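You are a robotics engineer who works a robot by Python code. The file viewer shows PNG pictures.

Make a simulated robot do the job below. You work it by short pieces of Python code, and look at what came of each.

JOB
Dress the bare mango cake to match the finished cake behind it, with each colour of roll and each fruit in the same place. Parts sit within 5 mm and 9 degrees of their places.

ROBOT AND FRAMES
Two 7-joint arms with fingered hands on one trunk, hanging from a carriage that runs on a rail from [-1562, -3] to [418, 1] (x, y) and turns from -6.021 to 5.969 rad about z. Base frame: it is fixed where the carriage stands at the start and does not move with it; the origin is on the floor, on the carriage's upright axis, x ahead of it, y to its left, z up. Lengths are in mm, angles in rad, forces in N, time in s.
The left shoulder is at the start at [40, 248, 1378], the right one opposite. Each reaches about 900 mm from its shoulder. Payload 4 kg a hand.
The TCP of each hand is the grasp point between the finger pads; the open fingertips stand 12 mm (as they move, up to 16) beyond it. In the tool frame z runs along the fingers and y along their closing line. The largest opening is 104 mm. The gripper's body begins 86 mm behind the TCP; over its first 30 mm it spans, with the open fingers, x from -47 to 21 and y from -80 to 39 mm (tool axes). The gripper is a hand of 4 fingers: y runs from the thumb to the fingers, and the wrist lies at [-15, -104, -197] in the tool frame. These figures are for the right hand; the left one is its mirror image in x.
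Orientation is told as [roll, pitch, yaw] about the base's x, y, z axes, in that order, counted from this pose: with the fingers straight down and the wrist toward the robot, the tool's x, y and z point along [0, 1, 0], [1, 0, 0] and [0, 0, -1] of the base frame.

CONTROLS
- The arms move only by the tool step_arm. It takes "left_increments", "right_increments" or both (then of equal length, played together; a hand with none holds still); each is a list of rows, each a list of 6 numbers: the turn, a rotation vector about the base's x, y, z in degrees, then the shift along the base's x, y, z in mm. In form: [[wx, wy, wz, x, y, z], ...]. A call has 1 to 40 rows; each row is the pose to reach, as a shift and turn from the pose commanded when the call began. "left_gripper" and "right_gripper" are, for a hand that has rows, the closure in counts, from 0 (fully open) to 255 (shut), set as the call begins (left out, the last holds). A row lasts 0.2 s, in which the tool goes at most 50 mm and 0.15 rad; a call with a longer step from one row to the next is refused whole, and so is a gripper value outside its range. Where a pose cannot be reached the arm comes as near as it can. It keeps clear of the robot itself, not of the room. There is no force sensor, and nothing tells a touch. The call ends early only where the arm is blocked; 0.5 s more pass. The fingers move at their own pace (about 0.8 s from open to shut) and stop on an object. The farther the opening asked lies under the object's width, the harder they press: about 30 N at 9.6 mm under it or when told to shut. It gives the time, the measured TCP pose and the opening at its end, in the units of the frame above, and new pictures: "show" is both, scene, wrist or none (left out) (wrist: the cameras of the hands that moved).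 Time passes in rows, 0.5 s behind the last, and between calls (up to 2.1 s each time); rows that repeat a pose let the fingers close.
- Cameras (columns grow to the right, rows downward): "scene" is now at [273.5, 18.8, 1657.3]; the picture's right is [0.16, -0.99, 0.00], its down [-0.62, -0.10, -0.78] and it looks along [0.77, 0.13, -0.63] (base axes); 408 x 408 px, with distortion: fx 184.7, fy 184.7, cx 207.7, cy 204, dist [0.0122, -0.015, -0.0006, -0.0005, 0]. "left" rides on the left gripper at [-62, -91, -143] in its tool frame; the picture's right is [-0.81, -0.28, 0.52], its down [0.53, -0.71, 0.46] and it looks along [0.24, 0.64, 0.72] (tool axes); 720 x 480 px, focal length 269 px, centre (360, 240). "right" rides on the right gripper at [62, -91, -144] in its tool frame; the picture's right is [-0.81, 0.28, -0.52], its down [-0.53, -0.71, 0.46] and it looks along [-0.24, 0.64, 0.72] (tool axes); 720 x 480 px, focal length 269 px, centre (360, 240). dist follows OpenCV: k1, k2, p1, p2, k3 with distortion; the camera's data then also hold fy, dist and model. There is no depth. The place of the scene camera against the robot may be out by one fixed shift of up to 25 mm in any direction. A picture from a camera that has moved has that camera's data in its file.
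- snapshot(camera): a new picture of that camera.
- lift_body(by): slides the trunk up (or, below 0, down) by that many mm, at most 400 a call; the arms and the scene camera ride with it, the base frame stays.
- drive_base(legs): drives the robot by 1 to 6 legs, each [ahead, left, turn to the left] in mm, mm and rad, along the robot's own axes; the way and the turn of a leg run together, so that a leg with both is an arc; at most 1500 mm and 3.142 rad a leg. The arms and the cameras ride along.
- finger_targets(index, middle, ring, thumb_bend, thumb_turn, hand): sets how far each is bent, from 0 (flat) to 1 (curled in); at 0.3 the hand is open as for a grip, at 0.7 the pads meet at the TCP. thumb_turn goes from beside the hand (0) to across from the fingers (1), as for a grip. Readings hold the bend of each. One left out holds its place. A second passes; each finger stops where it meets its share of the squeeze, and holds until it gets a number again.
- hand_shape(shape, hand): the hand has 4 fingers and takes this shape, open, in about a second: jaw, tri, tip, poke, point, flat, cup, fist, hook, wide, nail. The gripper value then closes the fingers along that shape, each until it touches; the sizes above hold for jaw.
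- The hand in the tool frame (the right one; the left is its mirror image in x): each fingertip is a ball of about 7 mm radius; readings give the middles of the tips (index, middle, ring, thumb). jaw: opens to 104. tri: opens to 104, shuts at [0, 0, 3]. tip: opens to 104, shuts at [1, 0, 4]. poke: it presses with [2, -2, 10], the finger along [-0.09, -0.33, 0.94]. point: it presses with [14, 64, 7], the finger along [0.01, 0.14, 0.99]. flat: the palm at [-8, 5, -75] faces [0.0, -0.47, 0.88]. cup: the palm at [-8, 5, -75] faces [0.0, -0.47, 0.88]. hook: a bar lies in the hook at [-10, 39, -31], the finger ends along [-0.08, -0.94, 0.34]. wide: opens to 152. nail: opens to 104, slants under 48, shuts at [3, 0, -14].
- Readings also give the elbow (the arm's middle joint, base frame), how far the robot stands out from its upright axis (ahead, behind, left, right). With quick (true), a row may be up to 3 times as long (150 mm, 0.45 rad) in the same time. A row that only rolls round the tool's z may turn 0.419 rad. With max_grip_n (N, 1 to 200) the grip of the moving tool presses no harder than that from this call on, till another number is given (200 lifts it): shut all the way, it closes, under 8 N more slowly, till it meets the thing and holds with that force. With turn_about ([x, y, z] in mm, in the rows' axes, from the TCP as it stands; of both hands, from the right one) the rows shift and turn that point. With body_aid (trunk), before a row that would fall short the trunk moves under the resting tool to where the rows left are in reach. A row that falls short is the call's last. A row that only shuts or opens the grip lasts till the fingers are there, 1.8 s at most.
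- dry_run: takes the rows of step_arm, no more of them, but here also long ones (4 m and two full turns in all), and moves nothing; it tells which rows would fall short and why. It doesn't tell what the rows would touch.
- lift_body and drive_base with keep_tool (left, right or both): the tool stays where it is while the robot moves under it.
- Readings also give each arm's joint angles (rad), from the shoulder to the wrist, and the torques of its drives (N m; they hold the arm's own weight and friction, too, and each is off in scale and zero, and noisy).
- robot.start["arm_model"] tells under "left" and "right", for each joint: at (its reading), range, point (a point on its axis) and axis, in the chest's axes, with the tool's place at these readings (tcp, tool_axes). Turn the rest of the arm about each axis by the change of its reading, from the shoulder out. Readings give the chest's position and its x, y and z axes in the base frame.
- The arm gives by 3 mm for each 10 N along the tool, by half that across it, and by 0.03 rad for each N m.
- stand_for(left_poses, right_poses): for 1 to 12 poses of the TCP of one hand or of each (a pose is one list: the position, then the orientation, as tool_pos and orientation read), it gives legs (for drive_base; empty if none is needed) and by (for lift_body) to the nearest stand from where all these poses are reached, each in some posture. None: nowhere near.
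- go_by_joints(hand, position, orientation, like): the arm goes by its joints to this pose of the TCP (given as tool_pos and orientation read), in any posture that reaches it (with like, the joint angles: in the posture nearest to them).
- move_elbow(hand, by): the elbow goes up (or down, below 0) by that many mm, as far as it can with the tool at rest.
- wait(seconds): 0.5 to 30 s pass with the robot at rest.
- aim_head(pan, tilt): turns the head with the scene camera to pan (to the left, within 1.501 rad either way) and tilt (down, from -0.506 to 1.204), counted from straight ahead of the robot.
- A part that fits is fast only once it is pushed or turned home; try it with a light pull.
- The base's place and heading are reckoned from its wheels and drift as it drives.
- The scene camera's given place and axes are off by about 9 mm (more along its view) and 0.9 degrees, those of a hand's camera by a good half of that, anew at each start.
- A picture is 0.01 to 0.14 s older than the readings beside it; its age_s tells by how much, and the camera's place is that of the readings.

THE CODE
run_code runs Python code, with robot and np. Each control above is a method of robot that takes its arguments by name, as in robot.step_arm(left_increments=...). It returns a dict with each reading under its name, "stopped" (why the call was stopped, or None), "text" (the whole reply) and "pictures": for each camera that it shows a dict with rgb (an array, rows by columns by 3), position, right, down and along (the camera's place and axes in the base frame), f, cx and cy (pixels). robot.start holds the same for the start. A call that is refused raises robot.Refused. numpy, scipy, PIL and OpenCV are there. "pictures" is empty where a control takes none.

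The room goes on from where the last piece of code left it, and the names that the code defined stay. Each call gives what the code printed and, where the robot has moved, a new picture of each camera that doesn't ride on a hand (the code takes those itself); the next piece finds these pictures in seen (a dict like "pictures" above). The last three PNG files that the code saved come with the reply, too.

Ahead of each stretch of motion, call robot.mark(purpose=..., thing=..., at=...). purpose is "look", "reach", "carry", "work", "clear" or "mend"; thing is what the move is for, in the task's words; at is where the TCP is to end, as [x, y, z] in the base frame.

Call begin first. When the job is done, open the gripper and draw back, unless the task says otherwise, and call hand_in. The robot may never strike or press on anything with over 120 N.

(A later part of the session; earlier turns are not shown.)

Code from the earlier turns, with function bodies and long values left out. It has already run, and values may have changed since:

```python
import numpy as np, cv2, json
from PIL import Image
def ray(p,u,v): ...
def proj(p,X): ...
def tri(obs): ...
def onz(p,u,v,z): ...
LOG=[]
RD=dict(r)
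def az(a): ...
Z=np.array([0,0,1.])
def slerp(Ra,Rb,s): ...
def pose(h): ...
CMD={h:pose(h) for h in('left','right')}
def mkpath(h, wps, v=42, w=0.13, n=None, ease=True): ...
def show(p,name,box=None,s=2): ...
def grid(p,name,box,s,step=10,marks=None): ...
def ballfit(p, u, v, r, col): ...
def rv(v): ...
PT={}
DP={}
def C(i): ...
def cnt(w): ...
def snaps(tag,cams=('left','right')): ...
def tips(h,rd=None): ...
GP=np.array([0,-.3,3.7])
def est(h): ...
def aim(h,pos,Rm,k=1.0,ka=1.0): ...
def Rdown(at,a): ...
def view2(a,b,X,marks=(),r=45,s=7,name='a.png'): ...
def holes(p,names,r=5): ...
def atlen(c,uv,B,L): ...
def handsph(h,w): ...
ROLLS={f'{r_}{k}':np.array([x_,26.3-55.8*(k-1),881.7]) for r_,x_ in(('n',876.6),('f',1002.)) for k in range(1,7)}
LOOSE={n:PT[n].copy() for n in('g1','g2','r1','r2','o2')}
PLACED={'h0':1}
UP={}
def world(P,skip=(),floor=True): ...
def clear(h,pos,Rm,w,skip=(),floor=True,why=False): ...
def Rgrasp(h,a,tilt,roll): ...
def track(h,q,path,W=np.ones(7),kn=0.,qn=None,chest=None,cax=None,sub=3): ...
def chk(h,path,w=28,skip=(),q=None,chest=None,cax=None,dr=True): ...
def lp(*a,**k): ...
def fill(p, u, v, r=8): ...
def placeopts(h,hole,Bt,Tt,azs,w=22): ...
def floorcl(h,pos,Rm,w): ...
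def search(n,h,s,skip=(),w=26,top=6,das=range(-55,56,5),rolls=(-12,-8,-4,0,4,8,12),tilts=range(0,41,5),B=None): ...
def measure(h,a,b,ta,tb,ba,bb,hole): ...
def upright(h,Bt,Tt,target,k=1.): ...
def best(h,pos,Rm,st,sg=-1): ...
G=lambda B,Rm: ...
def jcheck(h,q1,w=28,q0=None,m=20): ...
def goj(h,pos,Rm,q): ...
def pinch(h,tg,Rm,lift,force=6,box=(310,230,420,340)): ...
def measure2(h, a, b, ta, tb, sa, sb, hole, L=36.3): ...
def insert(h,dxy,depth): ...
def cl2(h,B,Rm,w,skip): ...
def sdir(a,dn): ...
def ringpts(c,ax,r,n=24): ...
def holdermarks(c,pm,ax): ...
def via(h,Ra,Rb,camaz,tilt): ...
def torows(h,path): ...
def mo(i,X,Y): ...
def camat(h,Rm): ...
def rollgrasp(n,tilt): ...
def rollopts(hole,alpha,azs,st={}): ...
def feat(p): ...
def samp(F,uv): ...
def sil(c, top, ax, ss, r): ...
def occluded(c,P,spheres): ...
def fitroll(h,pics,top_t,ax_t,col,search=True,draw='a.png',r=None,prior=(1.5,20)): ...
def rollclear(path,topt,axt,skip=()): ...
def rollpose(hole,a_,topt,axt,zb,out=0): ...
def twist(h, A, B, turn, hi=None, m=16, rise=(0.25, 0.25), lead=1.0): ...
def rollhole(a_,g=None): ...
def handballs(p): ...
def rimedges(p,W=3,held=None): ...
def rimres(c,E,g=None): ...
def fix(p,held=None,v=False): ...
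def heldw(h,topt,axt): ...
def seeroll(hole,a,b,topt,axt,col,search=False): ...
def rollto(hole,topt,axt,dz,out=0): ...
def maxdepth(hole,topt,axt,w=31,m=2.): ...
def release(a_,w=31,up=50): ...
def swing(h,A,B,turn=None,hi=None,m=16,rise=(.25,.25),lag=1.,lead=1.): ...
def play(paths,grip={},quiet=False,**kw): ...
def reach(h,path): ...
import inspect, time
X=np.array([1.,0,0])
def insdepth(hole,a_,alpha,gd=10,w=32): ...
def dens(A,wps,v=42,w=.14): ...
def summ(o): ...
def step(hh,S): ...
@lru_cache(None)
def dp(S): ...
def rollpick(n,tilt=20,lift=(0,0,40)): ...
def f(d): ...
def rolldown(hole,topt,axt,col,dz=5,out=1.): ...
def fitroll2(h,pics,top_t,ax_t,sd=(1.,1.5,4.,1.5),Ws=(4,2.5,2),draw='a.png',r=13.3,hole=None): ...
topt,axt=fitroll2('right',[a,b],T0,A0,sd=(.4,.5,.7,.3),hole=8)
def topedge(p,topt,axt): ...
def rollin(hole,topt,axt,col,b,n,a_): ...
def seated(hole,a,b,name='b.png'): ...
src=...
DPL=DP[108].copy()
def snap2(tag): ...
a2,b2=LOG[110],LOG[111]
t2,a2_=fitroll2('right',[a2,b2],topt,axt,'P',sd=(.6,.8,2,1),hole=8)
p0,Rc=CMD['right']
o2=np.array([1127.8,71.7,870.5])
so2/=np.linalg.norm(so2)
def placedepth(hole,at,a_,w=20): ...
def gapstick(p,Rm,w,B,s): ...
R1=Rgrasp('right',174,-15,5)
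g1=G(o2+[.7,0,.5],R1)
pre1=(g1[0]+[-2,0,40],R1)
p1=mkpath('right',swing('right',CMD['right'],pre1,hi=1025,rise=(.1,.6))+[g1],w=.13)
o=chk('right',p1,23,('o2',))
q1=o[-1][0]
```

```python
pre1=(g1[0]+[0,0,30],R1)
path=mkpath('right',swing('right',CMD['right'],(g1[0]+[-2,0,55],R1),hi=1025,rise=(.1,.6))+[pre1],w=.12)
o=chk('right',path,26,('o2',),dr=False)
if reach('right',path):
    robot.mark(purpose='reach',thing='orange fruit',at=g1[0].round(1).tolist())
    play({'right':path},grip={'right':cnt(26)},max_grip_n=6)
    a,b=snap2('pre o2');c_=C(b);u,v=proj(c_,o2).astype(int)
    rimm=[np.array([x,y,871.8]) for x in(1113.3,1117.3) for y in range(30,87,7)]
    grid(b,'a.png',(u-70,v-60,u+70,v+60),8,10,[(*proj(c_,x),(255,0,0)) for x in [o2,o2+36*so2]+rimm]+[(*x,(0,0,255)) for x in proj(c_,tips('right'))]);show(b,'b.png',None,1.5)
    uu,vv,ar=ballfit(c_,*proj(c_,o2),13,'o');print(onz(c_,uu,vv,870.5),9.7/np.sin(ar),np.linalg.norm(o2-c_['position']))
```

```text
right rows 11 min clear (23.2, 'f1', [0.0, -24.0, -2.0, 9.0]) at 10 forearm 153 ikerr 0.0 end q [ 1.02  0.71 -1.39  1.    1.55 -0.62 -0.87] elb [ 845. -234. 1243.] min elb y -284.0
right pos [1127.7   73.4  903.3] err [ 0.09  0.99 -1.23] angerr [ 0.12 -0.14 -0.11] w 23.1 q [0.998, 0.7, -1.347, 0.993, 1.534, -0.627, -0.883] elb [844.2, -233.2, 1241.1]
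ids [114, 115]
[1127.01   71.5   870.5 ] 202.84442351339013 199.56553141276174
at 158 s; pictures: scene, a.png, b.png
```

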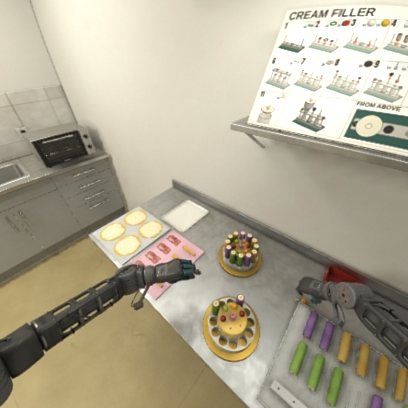

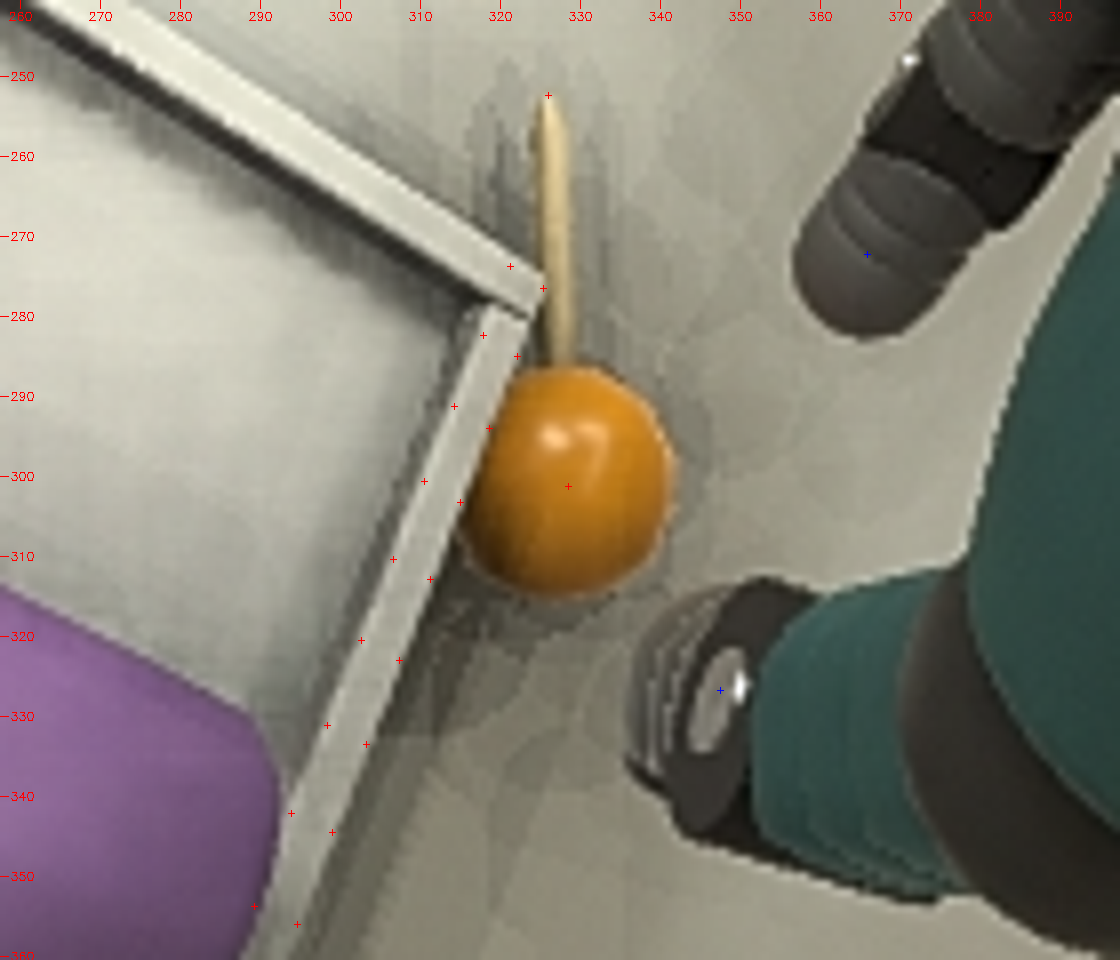

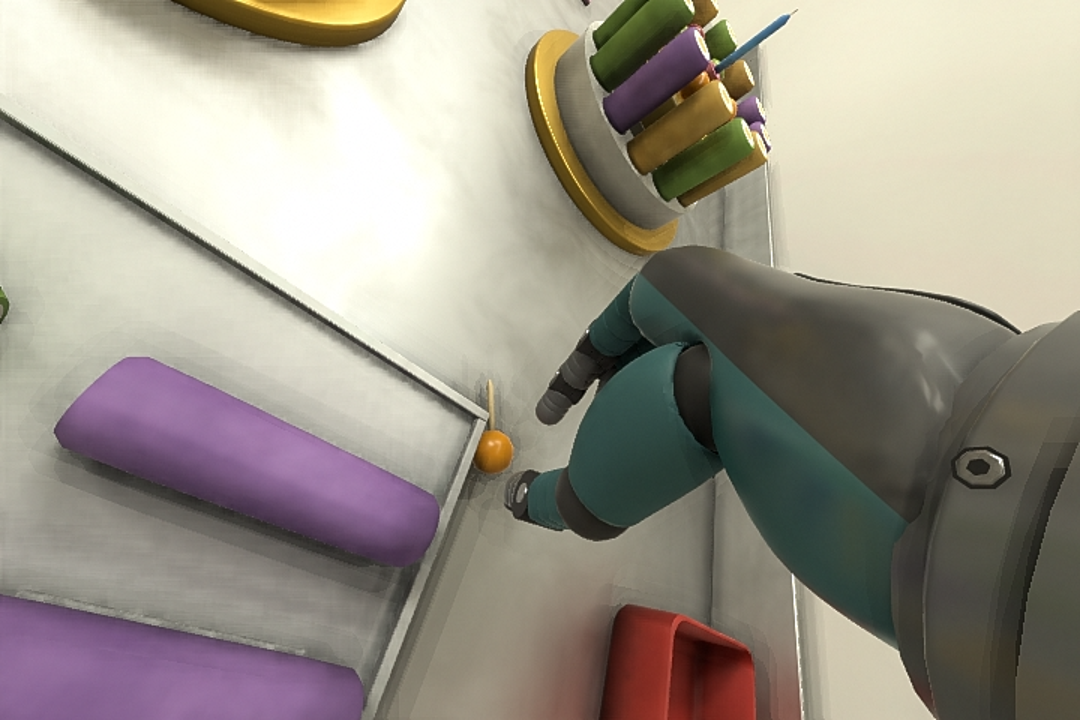

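```python
o2=np.array([1127.1,71.5,870.5]);LOOSE['o2']=o2
tg=G(o2+[1.,0,.5],R1)[0]
play({'right':mkpath('right',[aim('right',tg+[.3,0,10],R1,k=.6)],v=10)},quiet=True)
b,=snaps('near',['right']);print('err',est('right')[0]-(tg+[.3,0,10]),'vs cmd',est('right')[0]-CMD['right'][0])
play({'right':mkpath('right',[aim('right',tg,R1)],v=6)},quiet=True)
b,=snaps('at',['right']);e=est('right')[0]-tg;print('err',e);c_=C(b)
uu,vv,ar=ballfit(c_,*proj(c_,o2),15,'o');print('ball',onz(c_,uu,vv,870.5))
grid(b,'a.png',(300,230,420,345),8,10,[(*proj(c_,x),(255,0,0)) for x in [o2,o2+36*so2]]+[(*x,(0,0,255)) for x in proj(c_,tips('right'))])
if np.abs(e).max()<1.2:
    g,u=pinch('right',est('right')[0],est('right')[1],[3,0,22]) if False else (None,None)
    play({'right':[CMD['right']]},grip={'right':255},max_grip_n=6,quiet=True);g,=snaps('grip',['right']);print(RD['right_width'],RD['right_fingertips'])
    p0,Rc=CMD['right'];l=np.array([4,0,20.]);play({'right':[(p0+l*.2,Rc),(p0+l*.55,Rc),(p0+l,Rc)]},quiet=True);u,=snaps('lift',['right']);print(RD['right_width'])
    Image.fromarray(np.hstack([grid(x,None,(300,230,420,345),4,10) for x in(b,g,u)])).save('a.png')
```

```text
ids [116]
err [0.08 1.31 0.13] vs cmd [ 0.8   1.84 -0.82]
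ids [117]
err [ 0.35 -0.72 -0.42]
ball [1127.89   70.97  870.5 ]
ids [118]
13.3 [[1.1, 14.2, 5.7], [-7.4, -3.2, -51.9], [-24.8, -7.3, -59.7], [-1.1, -16.4, 3.1]]
ids [119]
13.4
at 162 s; pictures: scene, a.png
```

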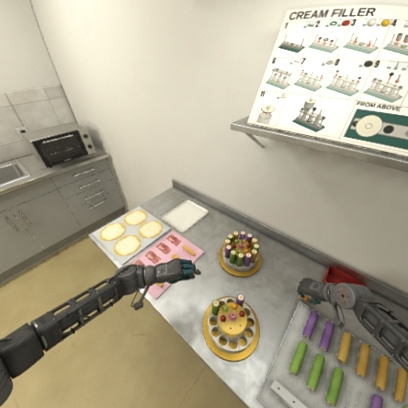

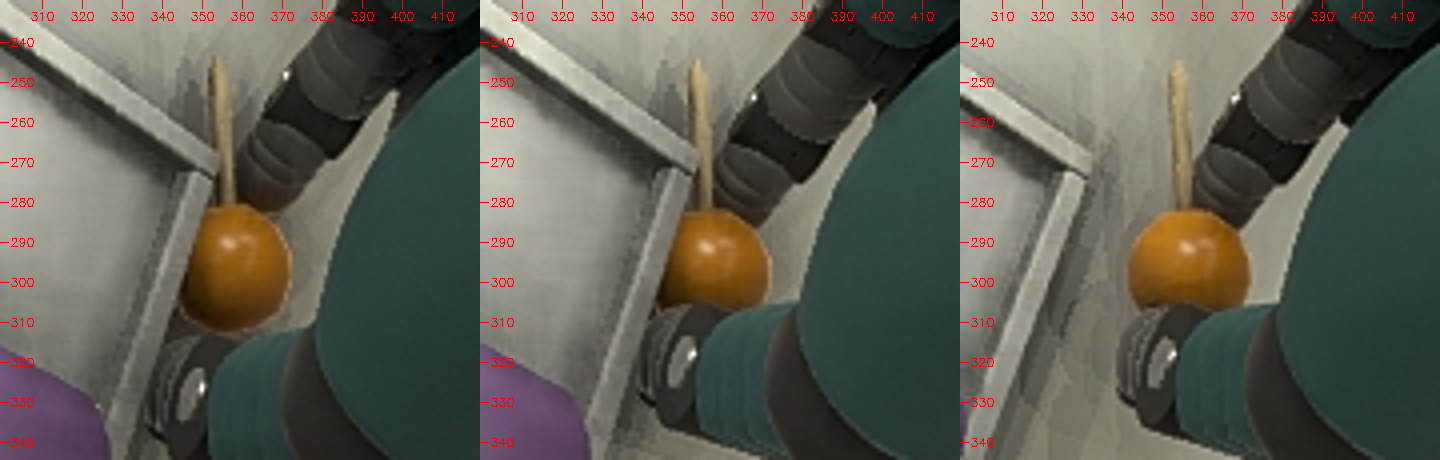

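```python
t,Rm=est('right');c_=C(u);uu,vv,ar=ballfit(c_,*proj(c_,t+Rm@GP),15,'o');o_,d_=ray(c_,uu,vv);Bw=o_+d_*((t+Rm@GP-o_)@d_);Bt=Rm.T@(Bw-t);print('ball in tool',Bt)
for B2,psi in(((1085,115),0),((1070,125),0),((1070,125),15)):
  for da,tilt in((15,28),):
    B2_=np.r_[B2,870.5];Rs=rv([0,0,psi])@R1;s2=rv([0,0,psi])@so2;R2=Rgrasp('right',118+psi+da,tilt,0);at=R2.T@s2
    pth=mkpath('right',[G(B2_+[0,0,18],Rs),G(B2_,Rs),G(B2_+[0,0,10],R2),G(B2_,R2),G(B2_+[0,0,30],R2)],w=.1)
    oa=track('right',RD['right_joint angles'],pth);print(B2,psi,da,summ(oa),min(clear('right',p,R_,28,('o2',),True,True) for p,R_ in pth)[:2])
    for a_ in(0,15,80,95):
        Rp=Rdown(at,a_);hv=(PT['h240']+[0,0,8]-Rp@(GP+36.3*at),Rp);pp=dens(pth[-1],swing('right',pth[-1],hv,hi=1015,rise=(.4,.2)))
        ob=track('right',oa[-1][0],pp);print('     ',a_,len(pp),summ(ob),placedepth('h240',at,a_),min(clear('right',p,R_,20,('o2',),True,True) for p,R_ in pp)[:2])
```

```text
ball in tool [ 0.53 -0.6   4.09]
(1085, 115) 0 15 ('err 0.0 marg 0.81(j4) min|q6| 0.56 elby -235..-216 step 0.16', [0.9, 0.7, -1.1, 0.9, 1.9, -0.6, -0.3]) (-0.3, 'rim')
      0 16 ('err 0.0 marg 0.57(j4) min|q6| 0.63 elby -249..-158 step 0.16', [1.2, 0.5, -2.0, 1.9, -0.0, -1.2, 0.3]) 21 (15.7, 'phc')
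      15 18 ('err 0.0 marg 0.52(j4) min|q6| 0.64 elby -245..-207 step 0.17', [1.1, 0.7, -1.9, 2.0, -0.1, -0.9, 0.1]) 23 (17.2, 'phc')
      80 24 ('err 0.0 marg 0.13(j7) min|q6| 0.61 elby -285..-227 step 0.30', [0.8, 0.8, -1.3, 1.6, 2.1, -0.8, -2.9]) 23 (26.8, 'ph300')
      95 26 ('err 0.0 marg 0.01(j7) min|q6| 0.65 elby -274..-221 step 0.30', [0.7, 0.6, -0.9, 1.4, 1.9, -1.3, -3.0]) 23 (25.7, 'ph300')
(1070, 125) 0 15 ('err 0.0 marg 0.89(j4) min|q6| 0.56 elby -241..-218 step 0.16', [0.8, 0.7, -1.2, 1.0, 1.8, -0.6, -0.2]) (1.9, 'table')
      0 16 ('err 0.0 marg 0.57(j4) min|q6| 0.60 elby -250..-158 step 0.16', [1.2, 0.5, -2.0, 1.9, -0.0, -1.2, 0.3]) 21 (15.7, 'phc')
      15 18 ('err 0.0 marg 0.52(j4) min|q6| 0.60 elby -247..-205 step 0.17', [1.1, 0.7, -1.9, 2.0, -0.1, -0.9, 0.1]) 23 (17.2, 'phc')
      80 24 ('err 0.0 marg 0.13(j7) min|q6| 0.60 elby -284..-226 step 0.30', [0.8, 0.8, -1.3, 1.6, 2.1, -0.8, -2.9]) 23 (26.8, 'ph300')
      95 26 ('err 0.0 marg 0.01(j7) min|q6| 0.62 elby -273..-221 step 0.30', [0.7, 0.6, -0.9, 1.4, 1.9, -1.3, -3.0]) 23 (25.7, 'ph300')
(1070, 125) 15 15 ('err 0.0 marg 0.55(j4) min|q6| 0.64 elby -227..-172 step 0.11', [0.9, 0.5, -1.1, 0.7, 2.0, -0.9, -0.7]) (0.9, 'table')
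      0 15 ('err 0.0 marg 0.57(j4) min|q6| 0.83 elby -236..-162 step 0.17', [1.2, 0.5, -2.0, 1.9, -0.1, -1.2, 0.3]) 21 (15.7, 'phc')
      15 16 ('err 0.0 marg 0.51(j4) min|q6| 0.85 elby -233..-203 step 0.19', [1.1, 0.7, -1.8, 2.0, -0.1, -0.9, 0.1]) 23 (17.2, 'phc')
      80 22 ('err 0.0 marg 0.14(j7) min|q6| 0.65 elby -284..-194 step 0.29', [0.8, 0.8, -1.3, 1.6, 2.1, -0.8, -2.9]) 23 (26.8, 'ph300')
      95 24 ('err 0.0 marg 0.01(j7) min|q6| 0.84 elby -270..-193 step 0.31', [0.7, 0.6, -0.9, 1.4, 1.9, -1.3, -3.0]) 23 (25.7, 'ph300')
at 162 s; pictures: none, as the robot has not moved
```

```python
B2_=np.array([1072,128,870.5]);R2=Rgrasp('right',133,28,0)
e=est('right')[0]-CMD['right'][0]
tgd=B2_+[0,0,.6]-R1@Bt
robot.mark(purpose='carry',thing='orange fruit',at=tgd.round(1).tolist())
play({'right':mkpath('right',[(tgd+[8,-8,20]-.5*e,R1),(tgd+[0,0,5]-.5*e,R1)],v=28)},quiet=True)
b,=snaps('low',['right']);print(est('right')[0]-tgd)
p_,R_=aim('right',tgd,R1);p_[:2]=CMD['right'][0][:2]
play({'right':[((p_+CMD['right'][0])/2,R_),(p_,R_)]},quiet=True)
b,=snaps('down',['right']);print(est('right')[0]-tgd);Bn=est('right')[0]+est('right')[1]@Bt
robot.mark(purpose='reach',thing='orange fruit',at=G(Bn,R2)[0].round(1).tolist())
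play({'right':[CMD['right']]},grip={'right':cnt(30)},quiet=True)
b1,=snaps('open',['right'])
play({'right':mkpath('right',[(CMD['right'][0]+[0,0,10],slerp(R1,R2,.2)),G(Bn+[0,0,14],R2)],w=.12)})
a,b=snap2('regrip');c_=C(b);uu,vv,ar=ballfit(c_,*proj(c_,np.r_[Bn[:2],870.5]),15,'o');o2=onz(c_,uu,vv,870.5);print(Bn,o2)
Image.fromarray(np.hstack([grid(x,None,(270,230,400,350),5,10,[(*proj(C(x),o2),(0,0,255))]) for x in(b1,b)])).save('a.png')
```

```text
ids [120]
[1.57 0.62 5.22]
ids [121]
[ 0.25  1.21 -0.35]
ids [122]
right pos [1074.8  130.1  889. ] err [1.13 1.95 0.98] angerr [-0.02  0.22 -0.03] w 30.2 q [0.831, 0.63, -1.143, 0.908, 1.827, -0.586, -0.276] elb [823.3, -224.9, 1199.8]
ids [123, 124]
[1072.26  129.21  870.75] [1072.05  131.74  870.5 ]
at 169 s; pictures: scene, a.png
```

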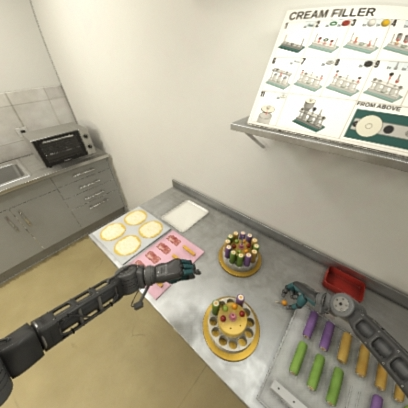

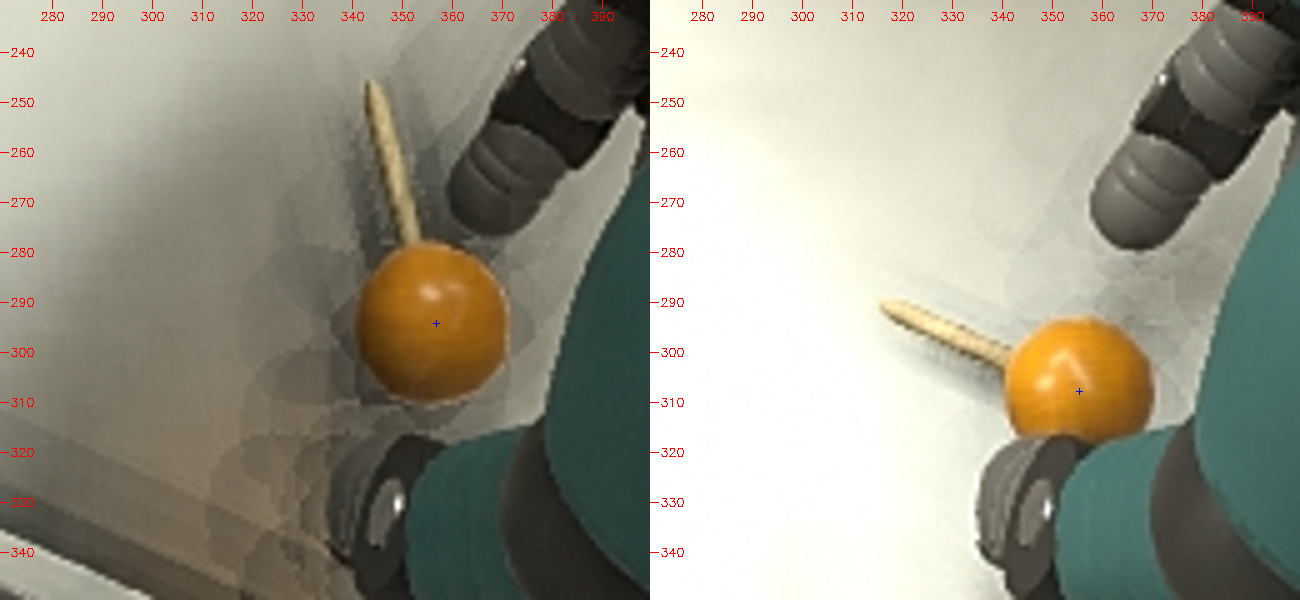

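```python
T_,e_=tri([(C(b1),343.4,245.3),(C(b),315.4,290.2)]);print(T_,e_)
u1=ballfit(C(b1),*proj(C(b1),o2),15,'o');print(tri([(C(b1),*u1[:2]),(C(b),uu,vv)]),onz(C(b1),*u1[:2],870.5))
so2=(T_-o2)/np.linalg.norm(T_-o2);at=R2.T@so2;print(so2,np.linalg.norm(T_-o2),at,placedepth('h240',at,15))
LOOSE['o2']=o2;tg=G(o2+[0,0,.2],R2)[0]
def settle(h,tg,Rm,tol=1.,above=4):
    # come down on the grip point; the last few mm take up what error is left
    play({h:mkpath(h,[aim(h,tg+[0,0,above],Rm,k=.8)],v=9)},quiet=True);snaps('near',[h])
    play({h:mkpath(h,[aim(h,tg,Rm)],v=5)},quiet=True);p,=snaps('at',[h]);e=est(h)[0]-tg;print('err',e);return p,e
def grab(h,lift,force=6,box=(300,230,420,345),pre=None):
    play({h:[CMD[h]]},grip={h:255},max_grip_n=force,quiet=True);g,=snaps('grip',[h]);w0=RD[h+'_width']
    p0,Rc=CMD[h];l=np.array(lift,float);play({h:[(p0+l*.2,Rc),(p0+l*.55,Rc),(p0+l,Rc)]},quiet=True);u,=snaps('lift',[h]);print('width',w0,RD[h+'_width'])
    Image.fromarray(np.hstack([grid(x,None,box,4,10) for x in([pre] if pre else [])+[g,u]])).save('a.png');return g,u
p,e=settle('right',tg,R2)
if np.linalg.norm(e)<1.6: g,u=grab('right',[-3,2,28],pre=p)
```

```text
[1055.89  163.28  859.87] [0.1, 0.1]
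(array([1072.52,  132.12,  869.03]), [0.2, 0.2]) [1071.36  131.16  870.5 ]
[-0.44  0.85 -0.29] 37.00519826572149 [0.68 0.26 0.69] 23
ids [125]
ids [126]
err [ 1.67  1.39 -0.74]
at 170 s; pictures: scene
```

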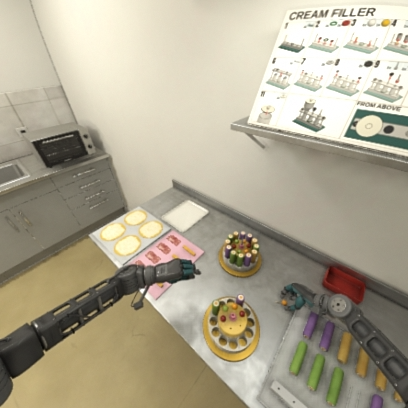

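```python
c_=C(p);u3=ballfit(c_,*proj(c_,o2),15,'o');Bq,eq=tri([(C(b1),*u1[:2]),(C(b),uu,vv),(c_,*u3[:2])]);t,Rm=est('right')
print(Bq,eq,'ball in tool',Rm.T@(Bq-t)-GP,Rm.T@(onz(c_,*u3[:2],870.5)-t)-GP,Rm.T@(onz(c_,*u3[:2],869.5)-t)-GP)
off=Rm.T@(onz(c_,*u3[:2],869.8)-t)-GP
if np.hypot(off[0],off[2])<1.5: g,u=grab('right',[-3,2,28],pre=p)
```

```text
[1072.68  132.03  868.79] [0.0, 0.4, 0.4] ball in tool [-0.62 -1.51  0.99] [-0.27 -2.63 -0.76] [-0.66 -2.1   0.16]
ids [127]
ids [128]
width 15.3 15.2
at 173 s; pictures: scene, a.png
```

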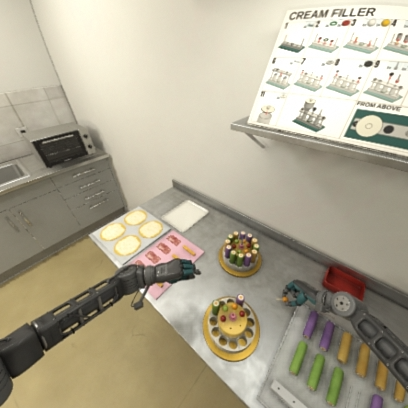

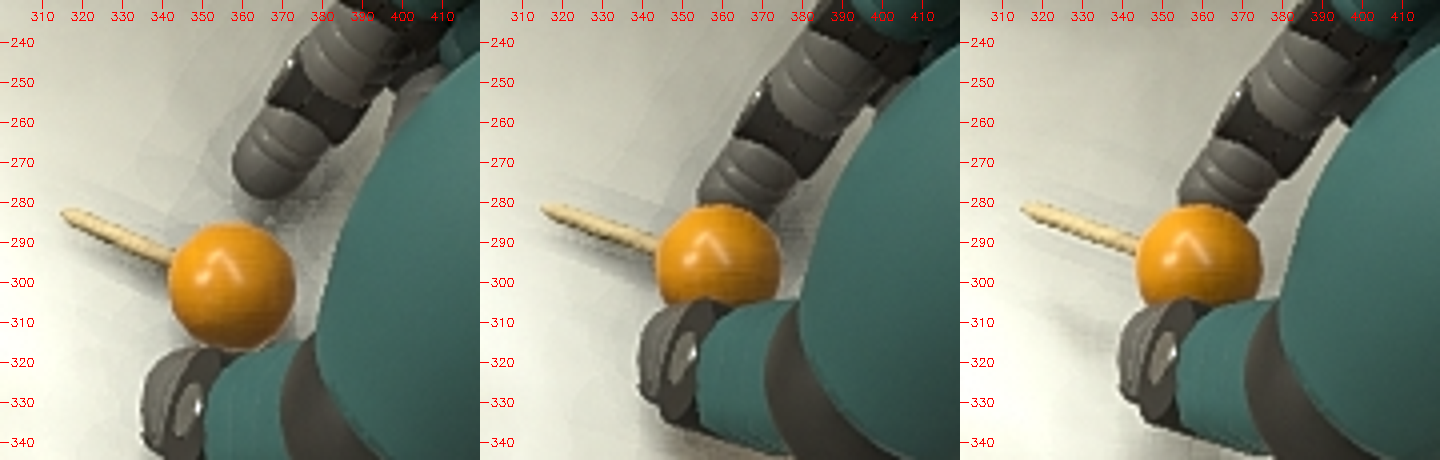

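```python
def inhand(u,col,tip,guess):
    t,Rm=est('right');c_=C(u);uu,vv,ar=ballfit(c_,*proj(c_,t+Rm@GP),15,col);o_,d_=ray(c_,uu,vv);Bw=o_+d_*((t+Rm@GP-o_)@d_)
    c2=[Rm.T@(x-t) for x in atlen(c_,tip,Bw,36.3)];Bt=Rm.T@(Bw-t);Tt=max(c2,key=lambda x:(x-Bt)@guess);print(Bt,(Tt-Bt)/36.3);return Bt,Tt
Bt,Tt=inhand(u,'o',(314.6,280.7),at);at=(Tt-Bt)/36.3
def fruitcarry(hole,Bt,Tt,a_,dz=16,hi=1018,turn=None,rise=(.4,.25)):
    Rp=Rdown(Tt-Bt,a_);hv=(PT[hole]+[0,0,dz]-Rp@Tt,Rp)
    return mkpath('right',swing('right',CMD['right'],hv,turn=turn,hi=hi,rise=rise),w=.13)
for a_ in(-10,0,15,30,50,70):
    pp=fruitcarry('h240',Bt,Tt,a_);ob=track('right',RD['right_joint angles'],pp)
    print(a_,len(pp),summ(ob),placedepth('h240',at,a_),min(clear('right',p,R_,20,('o2',),True,True) for p,R_ in pp)[:2],'tip',min(min(v.min() for v in world((p+R_@Tt)[None],('o2',)).values()) for p,R_ in pp).round(1))
```

```text
[-0.28  0.97  2.81] [0.72 0.18 0.67]
-10 15 ('err 0.0 marg 0.58(j4) min|q6| 0.59 elby -256..-167 step 0.13', [1.2, 0.5, -1.8, 1.9, 0.2, -1.2, 0.4]) 11 (23.8, 'phc') tip 16.0
0 15 ('err 0.0 marg 0.54(j4) min|q6| 0.60 elby -254..-198 step 0.14', [1.2, 0.6, -1.8, 2.0, 0.2, -1.1, 0.3]) 23 (24.1, 'phc') tip 16.0
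15 17 ('err 0.0 marg 0.52(j4) min|q6| 0.60 elby -250..-228 step 0.12', [1.1, 0.7, -1.7, 2.0, 0.3, -0.8, -0.0]) 25 (25.1, 'phc') tip 16.0
30 18 ('err 0.0 marg 0.55(j4) min|q6| 0.55 elby -263..-237 step 0.09', [1.1, 0.8, -1.6, 2.0, 0.5, -0.6, -0.5]) 25 (26.8, 'phc') tip 16.0
50 20 ('err 0.0 marg 0.64(j4) min|q6| 0.44 elby -274..-236 step 0.19', [1.1, 0.8, -1.6, 1.8, 1.4, -0.4, -1.5]) 25 (29.8, 'phc') tip 16.0
70 23 ('err 0.0 marg 0.74(j7) min|q6| 0.62 elby -265..-232 step 0.21', [0.9, 0.8, -1.3, 1.7, 1.8, -0.8, -2.3]) 25 (32.4, 'ph300') tip 16.0
at 173 s; pictures: none, as the robot has not moved
```

```python
path=fruitcarry('h240',Bt,Tt,15,dz=13)
if reach('right',path):
    robot.mark(purpose='carry',thing='orange fruit',at=(path[-1][0]-[0,0,33]).round(1).tolist())
    play({'right':path})
    a,b=snap2('hover h240');holes(a,['h180','h240'],3);holes(b,['h180','h240'],7);fix(a);fix(b)
    t,Rm=est('right');cA,cB=view2(a,b,t+Rm@(Bt+Tt)/2-[0,0,8],[t+Rm@Tt,t+Rm@Bt,PT['h240']],r=45,s=8)
```

```text
right pos [861.8 217.4 991.7] err [-0.97  1.17 -1.63] angerr [0.03 0.04 0.11] w 15.2 q [1.115, 0.733, -1.714, 1.984, 0.244, -0.792, -0.033] elb [852.4, -237.0, 1255.0]
ids [129, 130]
fix left 137 edges 2 pts [-0.42 -0.72  0.18  0.01 -0.01 -0.02] med 0.22
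fix right 225 edges 2 pts [ 0.14 -0.69  0.15  0.03 -0.02  0.  ] med 0.03
origins [(np.int64(520), np.int64(156)), (np.int64(281), np.int64(239))]
at 177 s; pictures: scene, a.png
```

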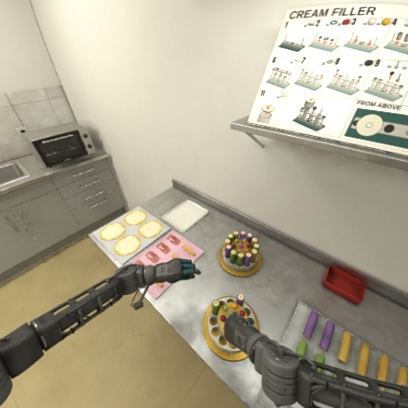

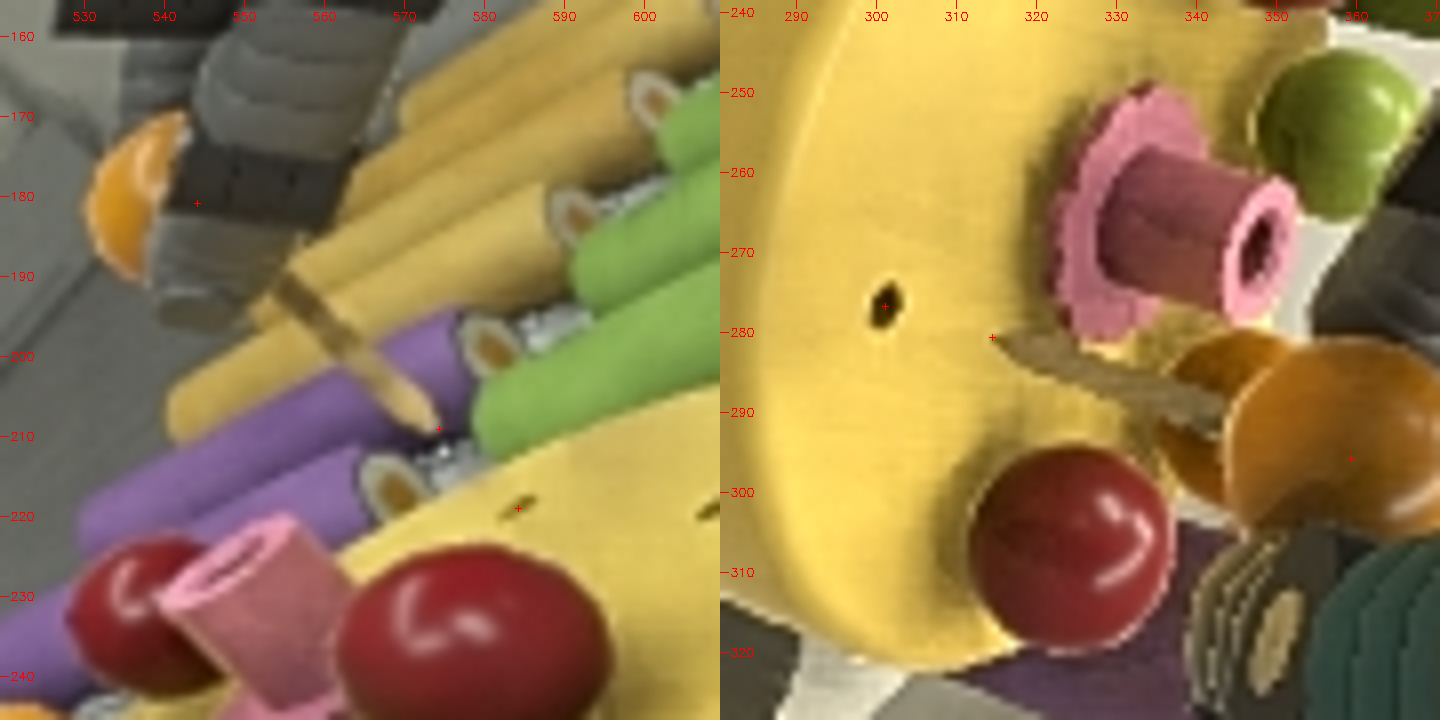

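```python
DPL=DP[a['id']].copy()
Bt,Tt=measure2('right',a,b,cA(437,433),cB(992,339),cA(290,292),cB(1210,405),PT['h240'])
play({'right':mkpath('right',[upright('right',Bt,Tt,PT['h240']+[0,0,3])],v=5)})
a,b=snap2('hover2 h240');holes(b,['h180'],7);fix(b)
t,Rm=est('right');print('pred',t+Rm@Tt-PT['h240']);cA,cB=view2(a,b,t+Rm@Tt+[0,0,6],[t+Rm@Tt,PT['h240']],r=30,s=12)
```

```text
tip-hole [-0.14  0.31 11.92] [0.0, 0.0] dir [ 0.02 -0.01 -1.  ] lean 1.5
right pos [862.6 216.5 982.4] err [-1.12  1.15 -2.02] angerr [ 0.15 -0.29  0.21] w 15.2 q [1.093, 0.737, -1.707, 1.963, 0.225, -0.752, -0.019] elb [847.5, -238.8, 1253.2]
ids [131, 132]
fix right 224 edges 1 pts [ 0.78 -0.49  0.75  0.03  0.   -0.01] med 0.19
pred [1.02 1.55 3.28]
origins [(np.int64(544), np.int64(183)), (np.int64(291), np.int64(253))]
at 178 s; pictures: scene, a.png
```

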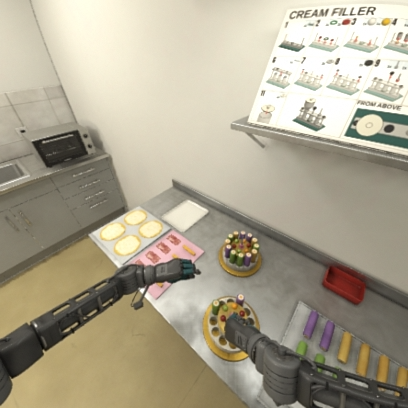

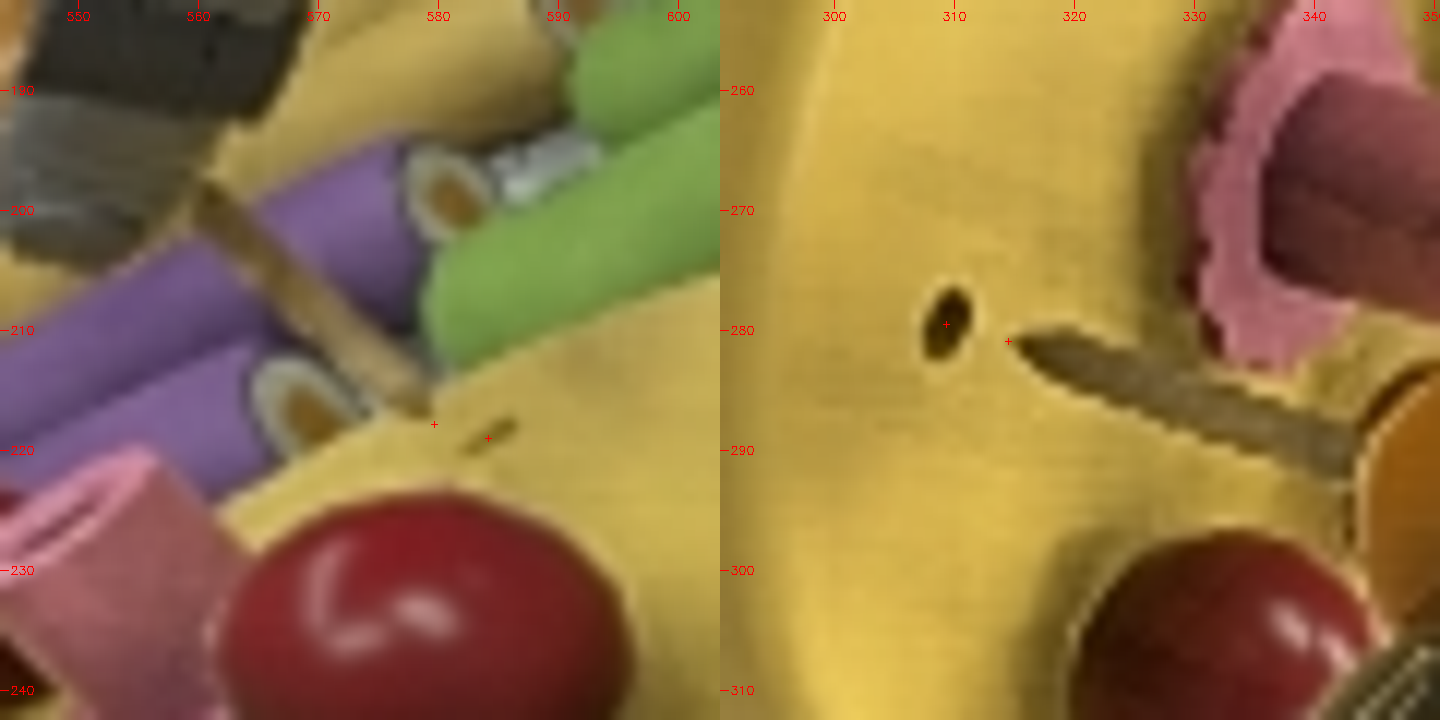

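```python
Xt,e_=tri([(C(a),*cA(436,420)),(C(b),*cB(1008,342))]);d=PT['h240']-Xt;print(-d,e_)
robot.mark(purpose='carry',thing='orange fruit',at=(pose('right')[0]+d-[0,0,21]).round(1).tolist())
p0,Rc=CMD['right'];dd=np.r_[d[:2],0]
play({'right':[(p0+dd-Z*z,Rc) for z in(.7,3.5,8,13)]},quiet=True)
a,b=snap2('in h240');fix(b);t,Rm=est('right');print('pred',t+Rm@Tt-PT['h240'])
cA,cB=view2(a,b,PT['h240']+[0,0,12],[t+Rm@Bt,PT['h240']],r=30,s=10)
```

```text
[0.88 1.28 3.44] [0.0, 0.0]
ids [133, 134]
fix right 224 edges 0 pts [ 0.33 -0.05 -0.22  0.03  0.   -0.  ] med 0.01
pred [ 0.28 -0.91 -9.12]
origins [(np.int64(544), np.int64(179)), (np.int64(310), np.int64(257))]
at 179 s; pictures: scene, a.png
```

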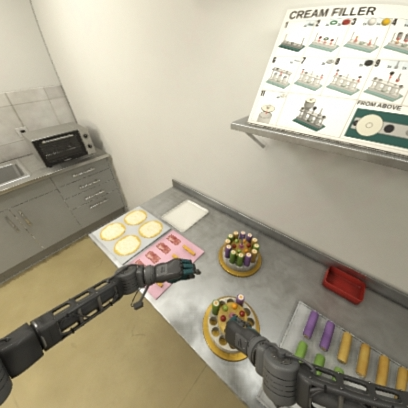

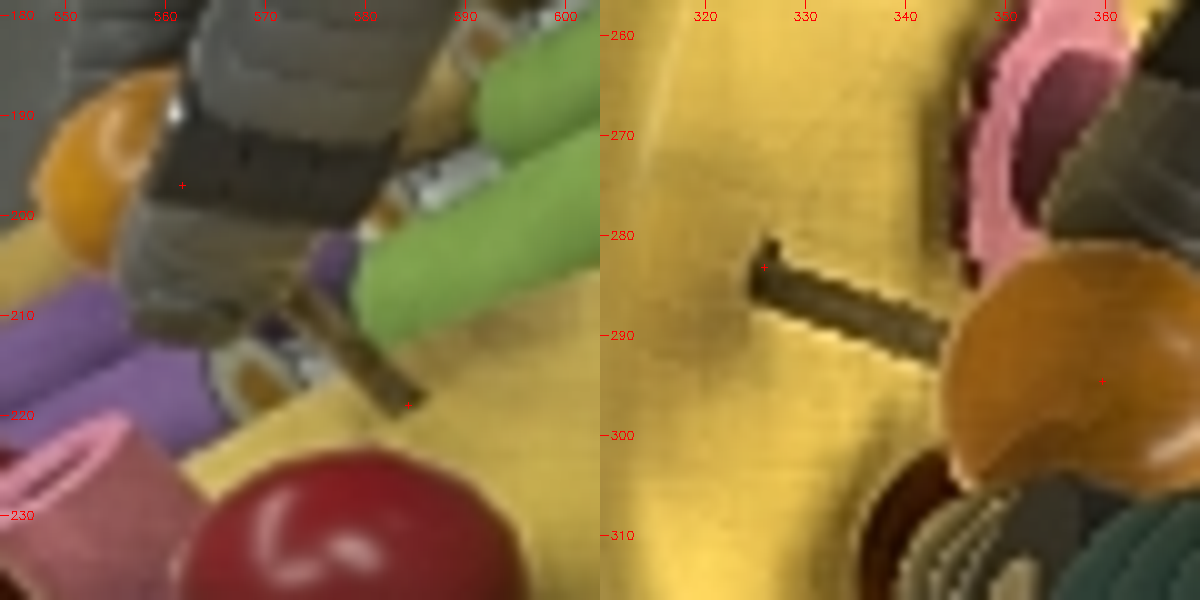

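```python
def fruitfinish(hole,more,dxy,a_,name,w=24):
    p0,Rc=CMD['right'];t,Rm=est('right');dd=np.r_[dxy,0];print('clear',clear('right',t+dd-Z*more,Rm,w,(),True,True))
    play({'right':[(p0+dd-Z*more*u,Rc) for u in(.45,1)]},quiet=True)
    robot.mark(purpose='clear',thing=name,at=(CMD['right'][0]+[0,0,50]).round(1).tolist())
    play({'right':[CMD['right']]},grip={'right':cnt(w)},quiet=True);p0,Rc=CMD['right'];bk=-az(a_)
    play({'right':[(p0+bk*2+Z*7,Rc),(p0+bk*9+Z*25,Rc),(p0+bk*18+Z*50,Rc)]});PLACED[hole]=1
    a,b=snap2('done '+hole);view2(a,b,PT[hole]+[0,0,10],[PT[hole]+[0,0,9.9]],r=50,s=6);return a,b
a,b=fruitfinish('h240',12,[0,.6],15,'orange fruit',25);LOOSE.pop('o2')
```

```text
clear (4.2, 'phc', [0.0, 19.0, 4.0, 7.0])
right pos [ 845.7  211.1 1008.4] err [ 0.25  1.09 -1.02] angerr [ 0.2  -0.26  0.15] w 24.5 q [1.11, 0.761, -1.698, 2.061, 0.239, -0.826, -0.016] elb [848.7, -243.3, 1264.1]
ids [135, 136]
origins [(np.int64(525), np.int64(161)), (np.int64(250), np.int64(242))]
at 183 s; pictures: scene, a.png
```

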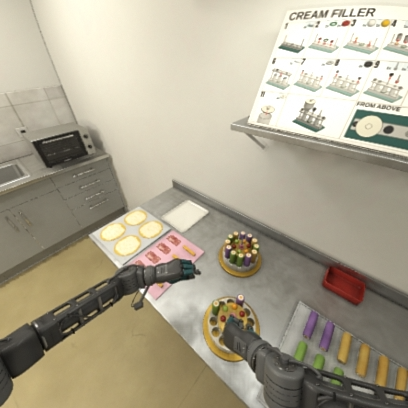

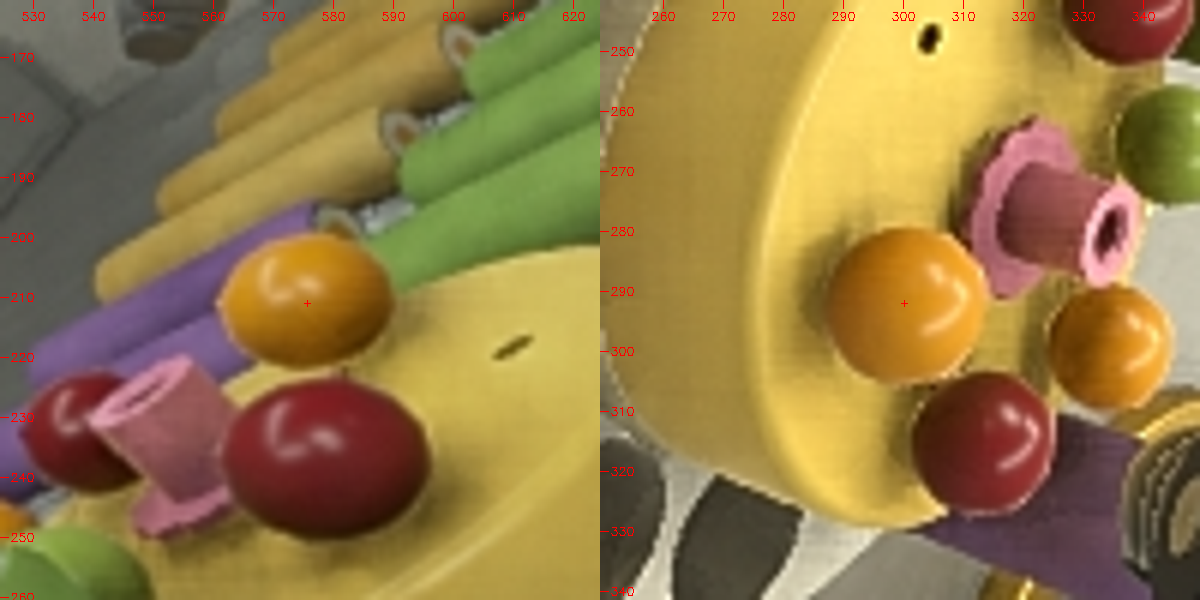

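```python
c0=C(100);uu,vv,ar=ballfit(c0,239,244,13,'g');g2=onz(c0,uu,vv,878.5);print(g2,LOOSE['g2'],atlen(c0,(280.5,234.5),g2,36.3))
LOOSE['g2']=g2;tp=min(atlen(c0,(280.5,234.5),g2,36.3),key=lambda x:abs(x[2]-876));sg2=(tp-g2)/36.3;print(sg2,np.degrees(np.arctan2(sg2[1],sg2[0])))
for a_,tilt,roll in((-115,8,-8),(-115,8,0),(-125,12,0),(-133,15,0),(-140,20,0),(-150,20,0),(-150,12,0),(-160,20,0)):
    Rm=Rgrasp('right',a_,tilt,roll);gg=G(g2,Rm);at=Rm.T@sg2
    pp=mkpath('right',swing('right',CMD['right'],(gg[0]+[0,0,50],Rm),hi=1020,rise=(.1,.5))+[gg],w=.1);ob=track('right',RD['right_joint angles'],pp)
    print(a_,tilt,roll,at.round(2),clear('right',*gg,25,('g2',),True,True)[:2],cl2('right',g2,Rm,25,('g2',)),[placedepth('h180',at,x) for x in(0,20,40,60,80)],'\n    ',summ(ob))
```

```text
[ 996.36 -286.41  878.5 ] [ 995.48 -286.59  878.6 ] [array([ 966.34, -304.14,  888.6 ]), array([ 970.37, -311.74,  877.94])]
[-0.72 -0.7  -0.02] -135.7336651751848
-115 8 -8 [0.92 0.35 0.19] (-1.0, 'tray') (10.9, 'f6') [16, 19, 20, 20, 18] 
     ('err 0.0 marg 0.27(j7) min|q6| 0.41 elby -419..-257 step 0.46', [1.1, 0.8, -2.1, 0.4, 2.5, -1.7, -2.7])
-115 8 0 [0.92 0.35 0.15] (2.0, 'tray') (10.2, 'f6') [15, 18, 19, 20, 17] 
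     ('err 0.0 marg 0.40(j4) min|q6| 0.47 elby -425..-256 step 0.37', [1.2, 1.0, -2.1, 0.8, 2.4, -1.4, -2.6])
-125 12 0 [0.96 0.19 0.22] (2.1, 'tray') (6.5, 'f6') [16, 24, 24, 16, 13] 
     ('err 0.0 marg 0.40(j4) min|q6| 0.51 elby -426..-256 step 0.33', [1.2, 1.0, -2.1, 0.8, 2.4, -1.5, -2.4])
-133 15 0 [0.96 0.05 0.27] (2.1, 'tray') (4.3, 'f6') [17, 25, 23, 14, 11] 
     ('err 0.0 marg 0.40(j4) min|q6| 0.54 elby -427..-255 step 0.30', [1.1, 1.0, -2.0, 0.7, 2.4, -1.5, -2.3])
-140 20 0 [ 0.93 -0.07  0.36] (1.2, 'f6') (1.2, 'f6') [19, 25, 23, 12, 9] 
     ('err 0.0 marg 0.38(j5) min|q6| 0.57 elby -425..-254 step 0.29', [1.1, 0.9, -2.0, 0.5, 2.5, -1.6, -2.2])
-150 20 0 [ 0.91 -0.25  0.35] (-0.1, 'f6') (-0.1, 'f6') [23, 23, 23, 9, 4] 
     ('err 0.0 marg 0.31(j5) min|q6| 0.59 elby -431..-254 step 0.29', [1.1, 1.0, -2.0, 0.6, 2.6, -1.5, -2.1])
-150 12 0 [ 0.94 -0.25  0.22] (0.5, 'rim') (4.5, 'f6') [22, 22, 21, 5, 2] 
     ('err 0.0 marg 0.28(j5) min|q6| 0.55 elby -443..-256 step 0.27', [1.1, 1.1, -2.0, 0.8, 2.6, -1.3, -2.2])
-160 20 0 [ 0.85 -0.41  0.33] (-1.3, 'f6') (-1.3, 'f6') [20, 19, 19, 7, 0] 
     ('err 0.0 marg 0.23(j5) min|q6| 0.61 elby -438..-253 step 0.28', [1.0, 1.0, -1.9, 0.6, 2.6, -1.5, -2.0])
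at 183 s; pictures: none, as the robot has not moved
```

```python
R3=Rgrasp('right',-122,12,0);gg=G(g2,R3);pre=(gg[0]+[0,0,32],R3)
for lag,lead,viax in((1,1,None),(.7,1,None),(1.4,1,None),(1,1,1020),(.7,1,1040)):
    sw=swing('right',CMD['right'],(gg[0]+[0,0,55],R3),hi=1020,rise=(.1,.5),lag=lag,lead=lead)
    if viax: sw=[(p+np.array([1.,0,0])*(viax-920)*np.sin(np.pi*(k+1)/16)*.8,R_) for k,(p,R_) in enumerate(sw)]
    pp=mkpath('right',sw+[pre],w=.1,v=40);ob=track('right',RD['right_joint angles'],pp);print(lag,lead,viax,len(pp),summ(ob),min(clear('right',p,R_,26,('g2',),True,True) for p,R_ in pp)[:2]);print([int(x[2][3][1]) for x in ob])
```

```text
1 1 None 17 ('err 0.0 marg 0.40(j4) min|q6| 0.50 elby -424..-256 step 0.32', [1.3, 1.1, -2.1, 0.9, 2.3, -1.5, -2.4]) (26.7, 'f6')
[-256, -276, -306, -332, -356, -378, -396, -410, -419, -424, -424, -420, -411, -395, -371, -348, -338]
0.7 1 None 18 ('err 0.0 marg 0.45(j4) min|q6| 0.54 elby -409..-250 step 0.33', [1.3, 1.1, -2.0, 0.9, 2.3, -1.5, -2.4]) (26.7, 'f6')
[-250, -257, -269, -286, -309, -333, -355, -373, -388, -399, -406, -409, -408, -402, -391, -373, -350, -340]
1.4 1 None 17 ('err 0.0 marg 0.34(j4) min|q6| 0.46 elby -441..-261 step 0.36', [1.3, 1.1, -2.1, 0.9, 2.3, -1.5, -2.4]) (26.7, 'f6')
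[-261, -291, -325, -354, -379, -401, -420, -432, -439, -441, -438, -429, -413, -393, -368, -346, -336]
1 1 1020 17 ('err 0.0 marg 0.45(j4) min|q6| 0.45 elby -384..-257 step 0.38', [1.3, 1.1, -2.1, 0.9, 2.3, -1.5, -2.4]) (26.7, 'f6')
[-257, -277, -298, -315, -332, -350, -363, -373, -380, -383, -384, -382, -378, -370, -360, -349, -339]
0.7 1 1040 18 ('err 0.0 marg 0.46(j4) min|q6| 0.49 elby -357..-251 step 0.41', [1.2, 1.1, -2.0, 0.9, 2.3, -1.5, -2.4]) (26.7, 'f6')
[-251, -258, -269, -281, -296, -313, -325, -335, -342, -348, -352, -355, -356, -357, -356, -355, -352, -342]
at 183 s; pictures: none, as the robot has not moved
```

```python
sw=swing('right',CMD['right'],(gg[0]+[0,0,55],R3),hi=1020,rise=(.1,.5),lag=.75)
sw=[(p+X*55*np.sin(np.pi*(k+1)/16),R_) for k,(p,R_) in enumerate(sw)]
path=mkpath('right',sw+[(gg[0]+[0,0,28],R3)],w=.1,v=40);o=chk('right',path,26,('g2',),dr=False)
if reach('right',path):
    robot.mark(purpose='reach',thing='green fruit',at=gg[0].round(1).tolist())
    play({'right':path},grip={'right':cnt(25)})
    b,=snaps('pre g2',['right']);c_=C(b);u,v=proj(c_,g2).astype(int)
    grid(b,'a.png',(u-70,v-60,u+70,v+60),8,10,[(*proj(c_,x),(255,0,0)) for x in [g2,tp]]+[(*x,(0,0,255)) for x in proj(c_,tips('right'))])
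    u4=ballfit(c_,*proj(c_,g2),13,'g');print(onz(c_,*u4[:2],878.5),tri([(c0,uu,vv),(c_,*u4[:2])]))
```

```text
right rows 18 min clear (24.6, 'f6', [0.0, 20.0, 4.0, 7.0]) at 17 forearm 96 ikerr 0.0 end q [ 1.23  1.08 -2.01  0.89  2.29 -1.51 -2.38] elb [ 833. -339. 1308.] min elb y -384.0
right pos [ 998.2 -285.1  908. ] err [ 1.69  0.5  -2.12] angerr [ 0.39  0.03 -0.06] w 24.5 q [1.204, 1.087, -1.95, 0.892, 2.257, -1.522, -2.372] elb [830.9, -342.0, 1302.6]
ids [137]
[ 996.29 -286.67  878.5 ] (array([ 996.34, -286.55,  878.38]), [0.1, 0.1])
at 187 s; pictures: scene, a.png
```

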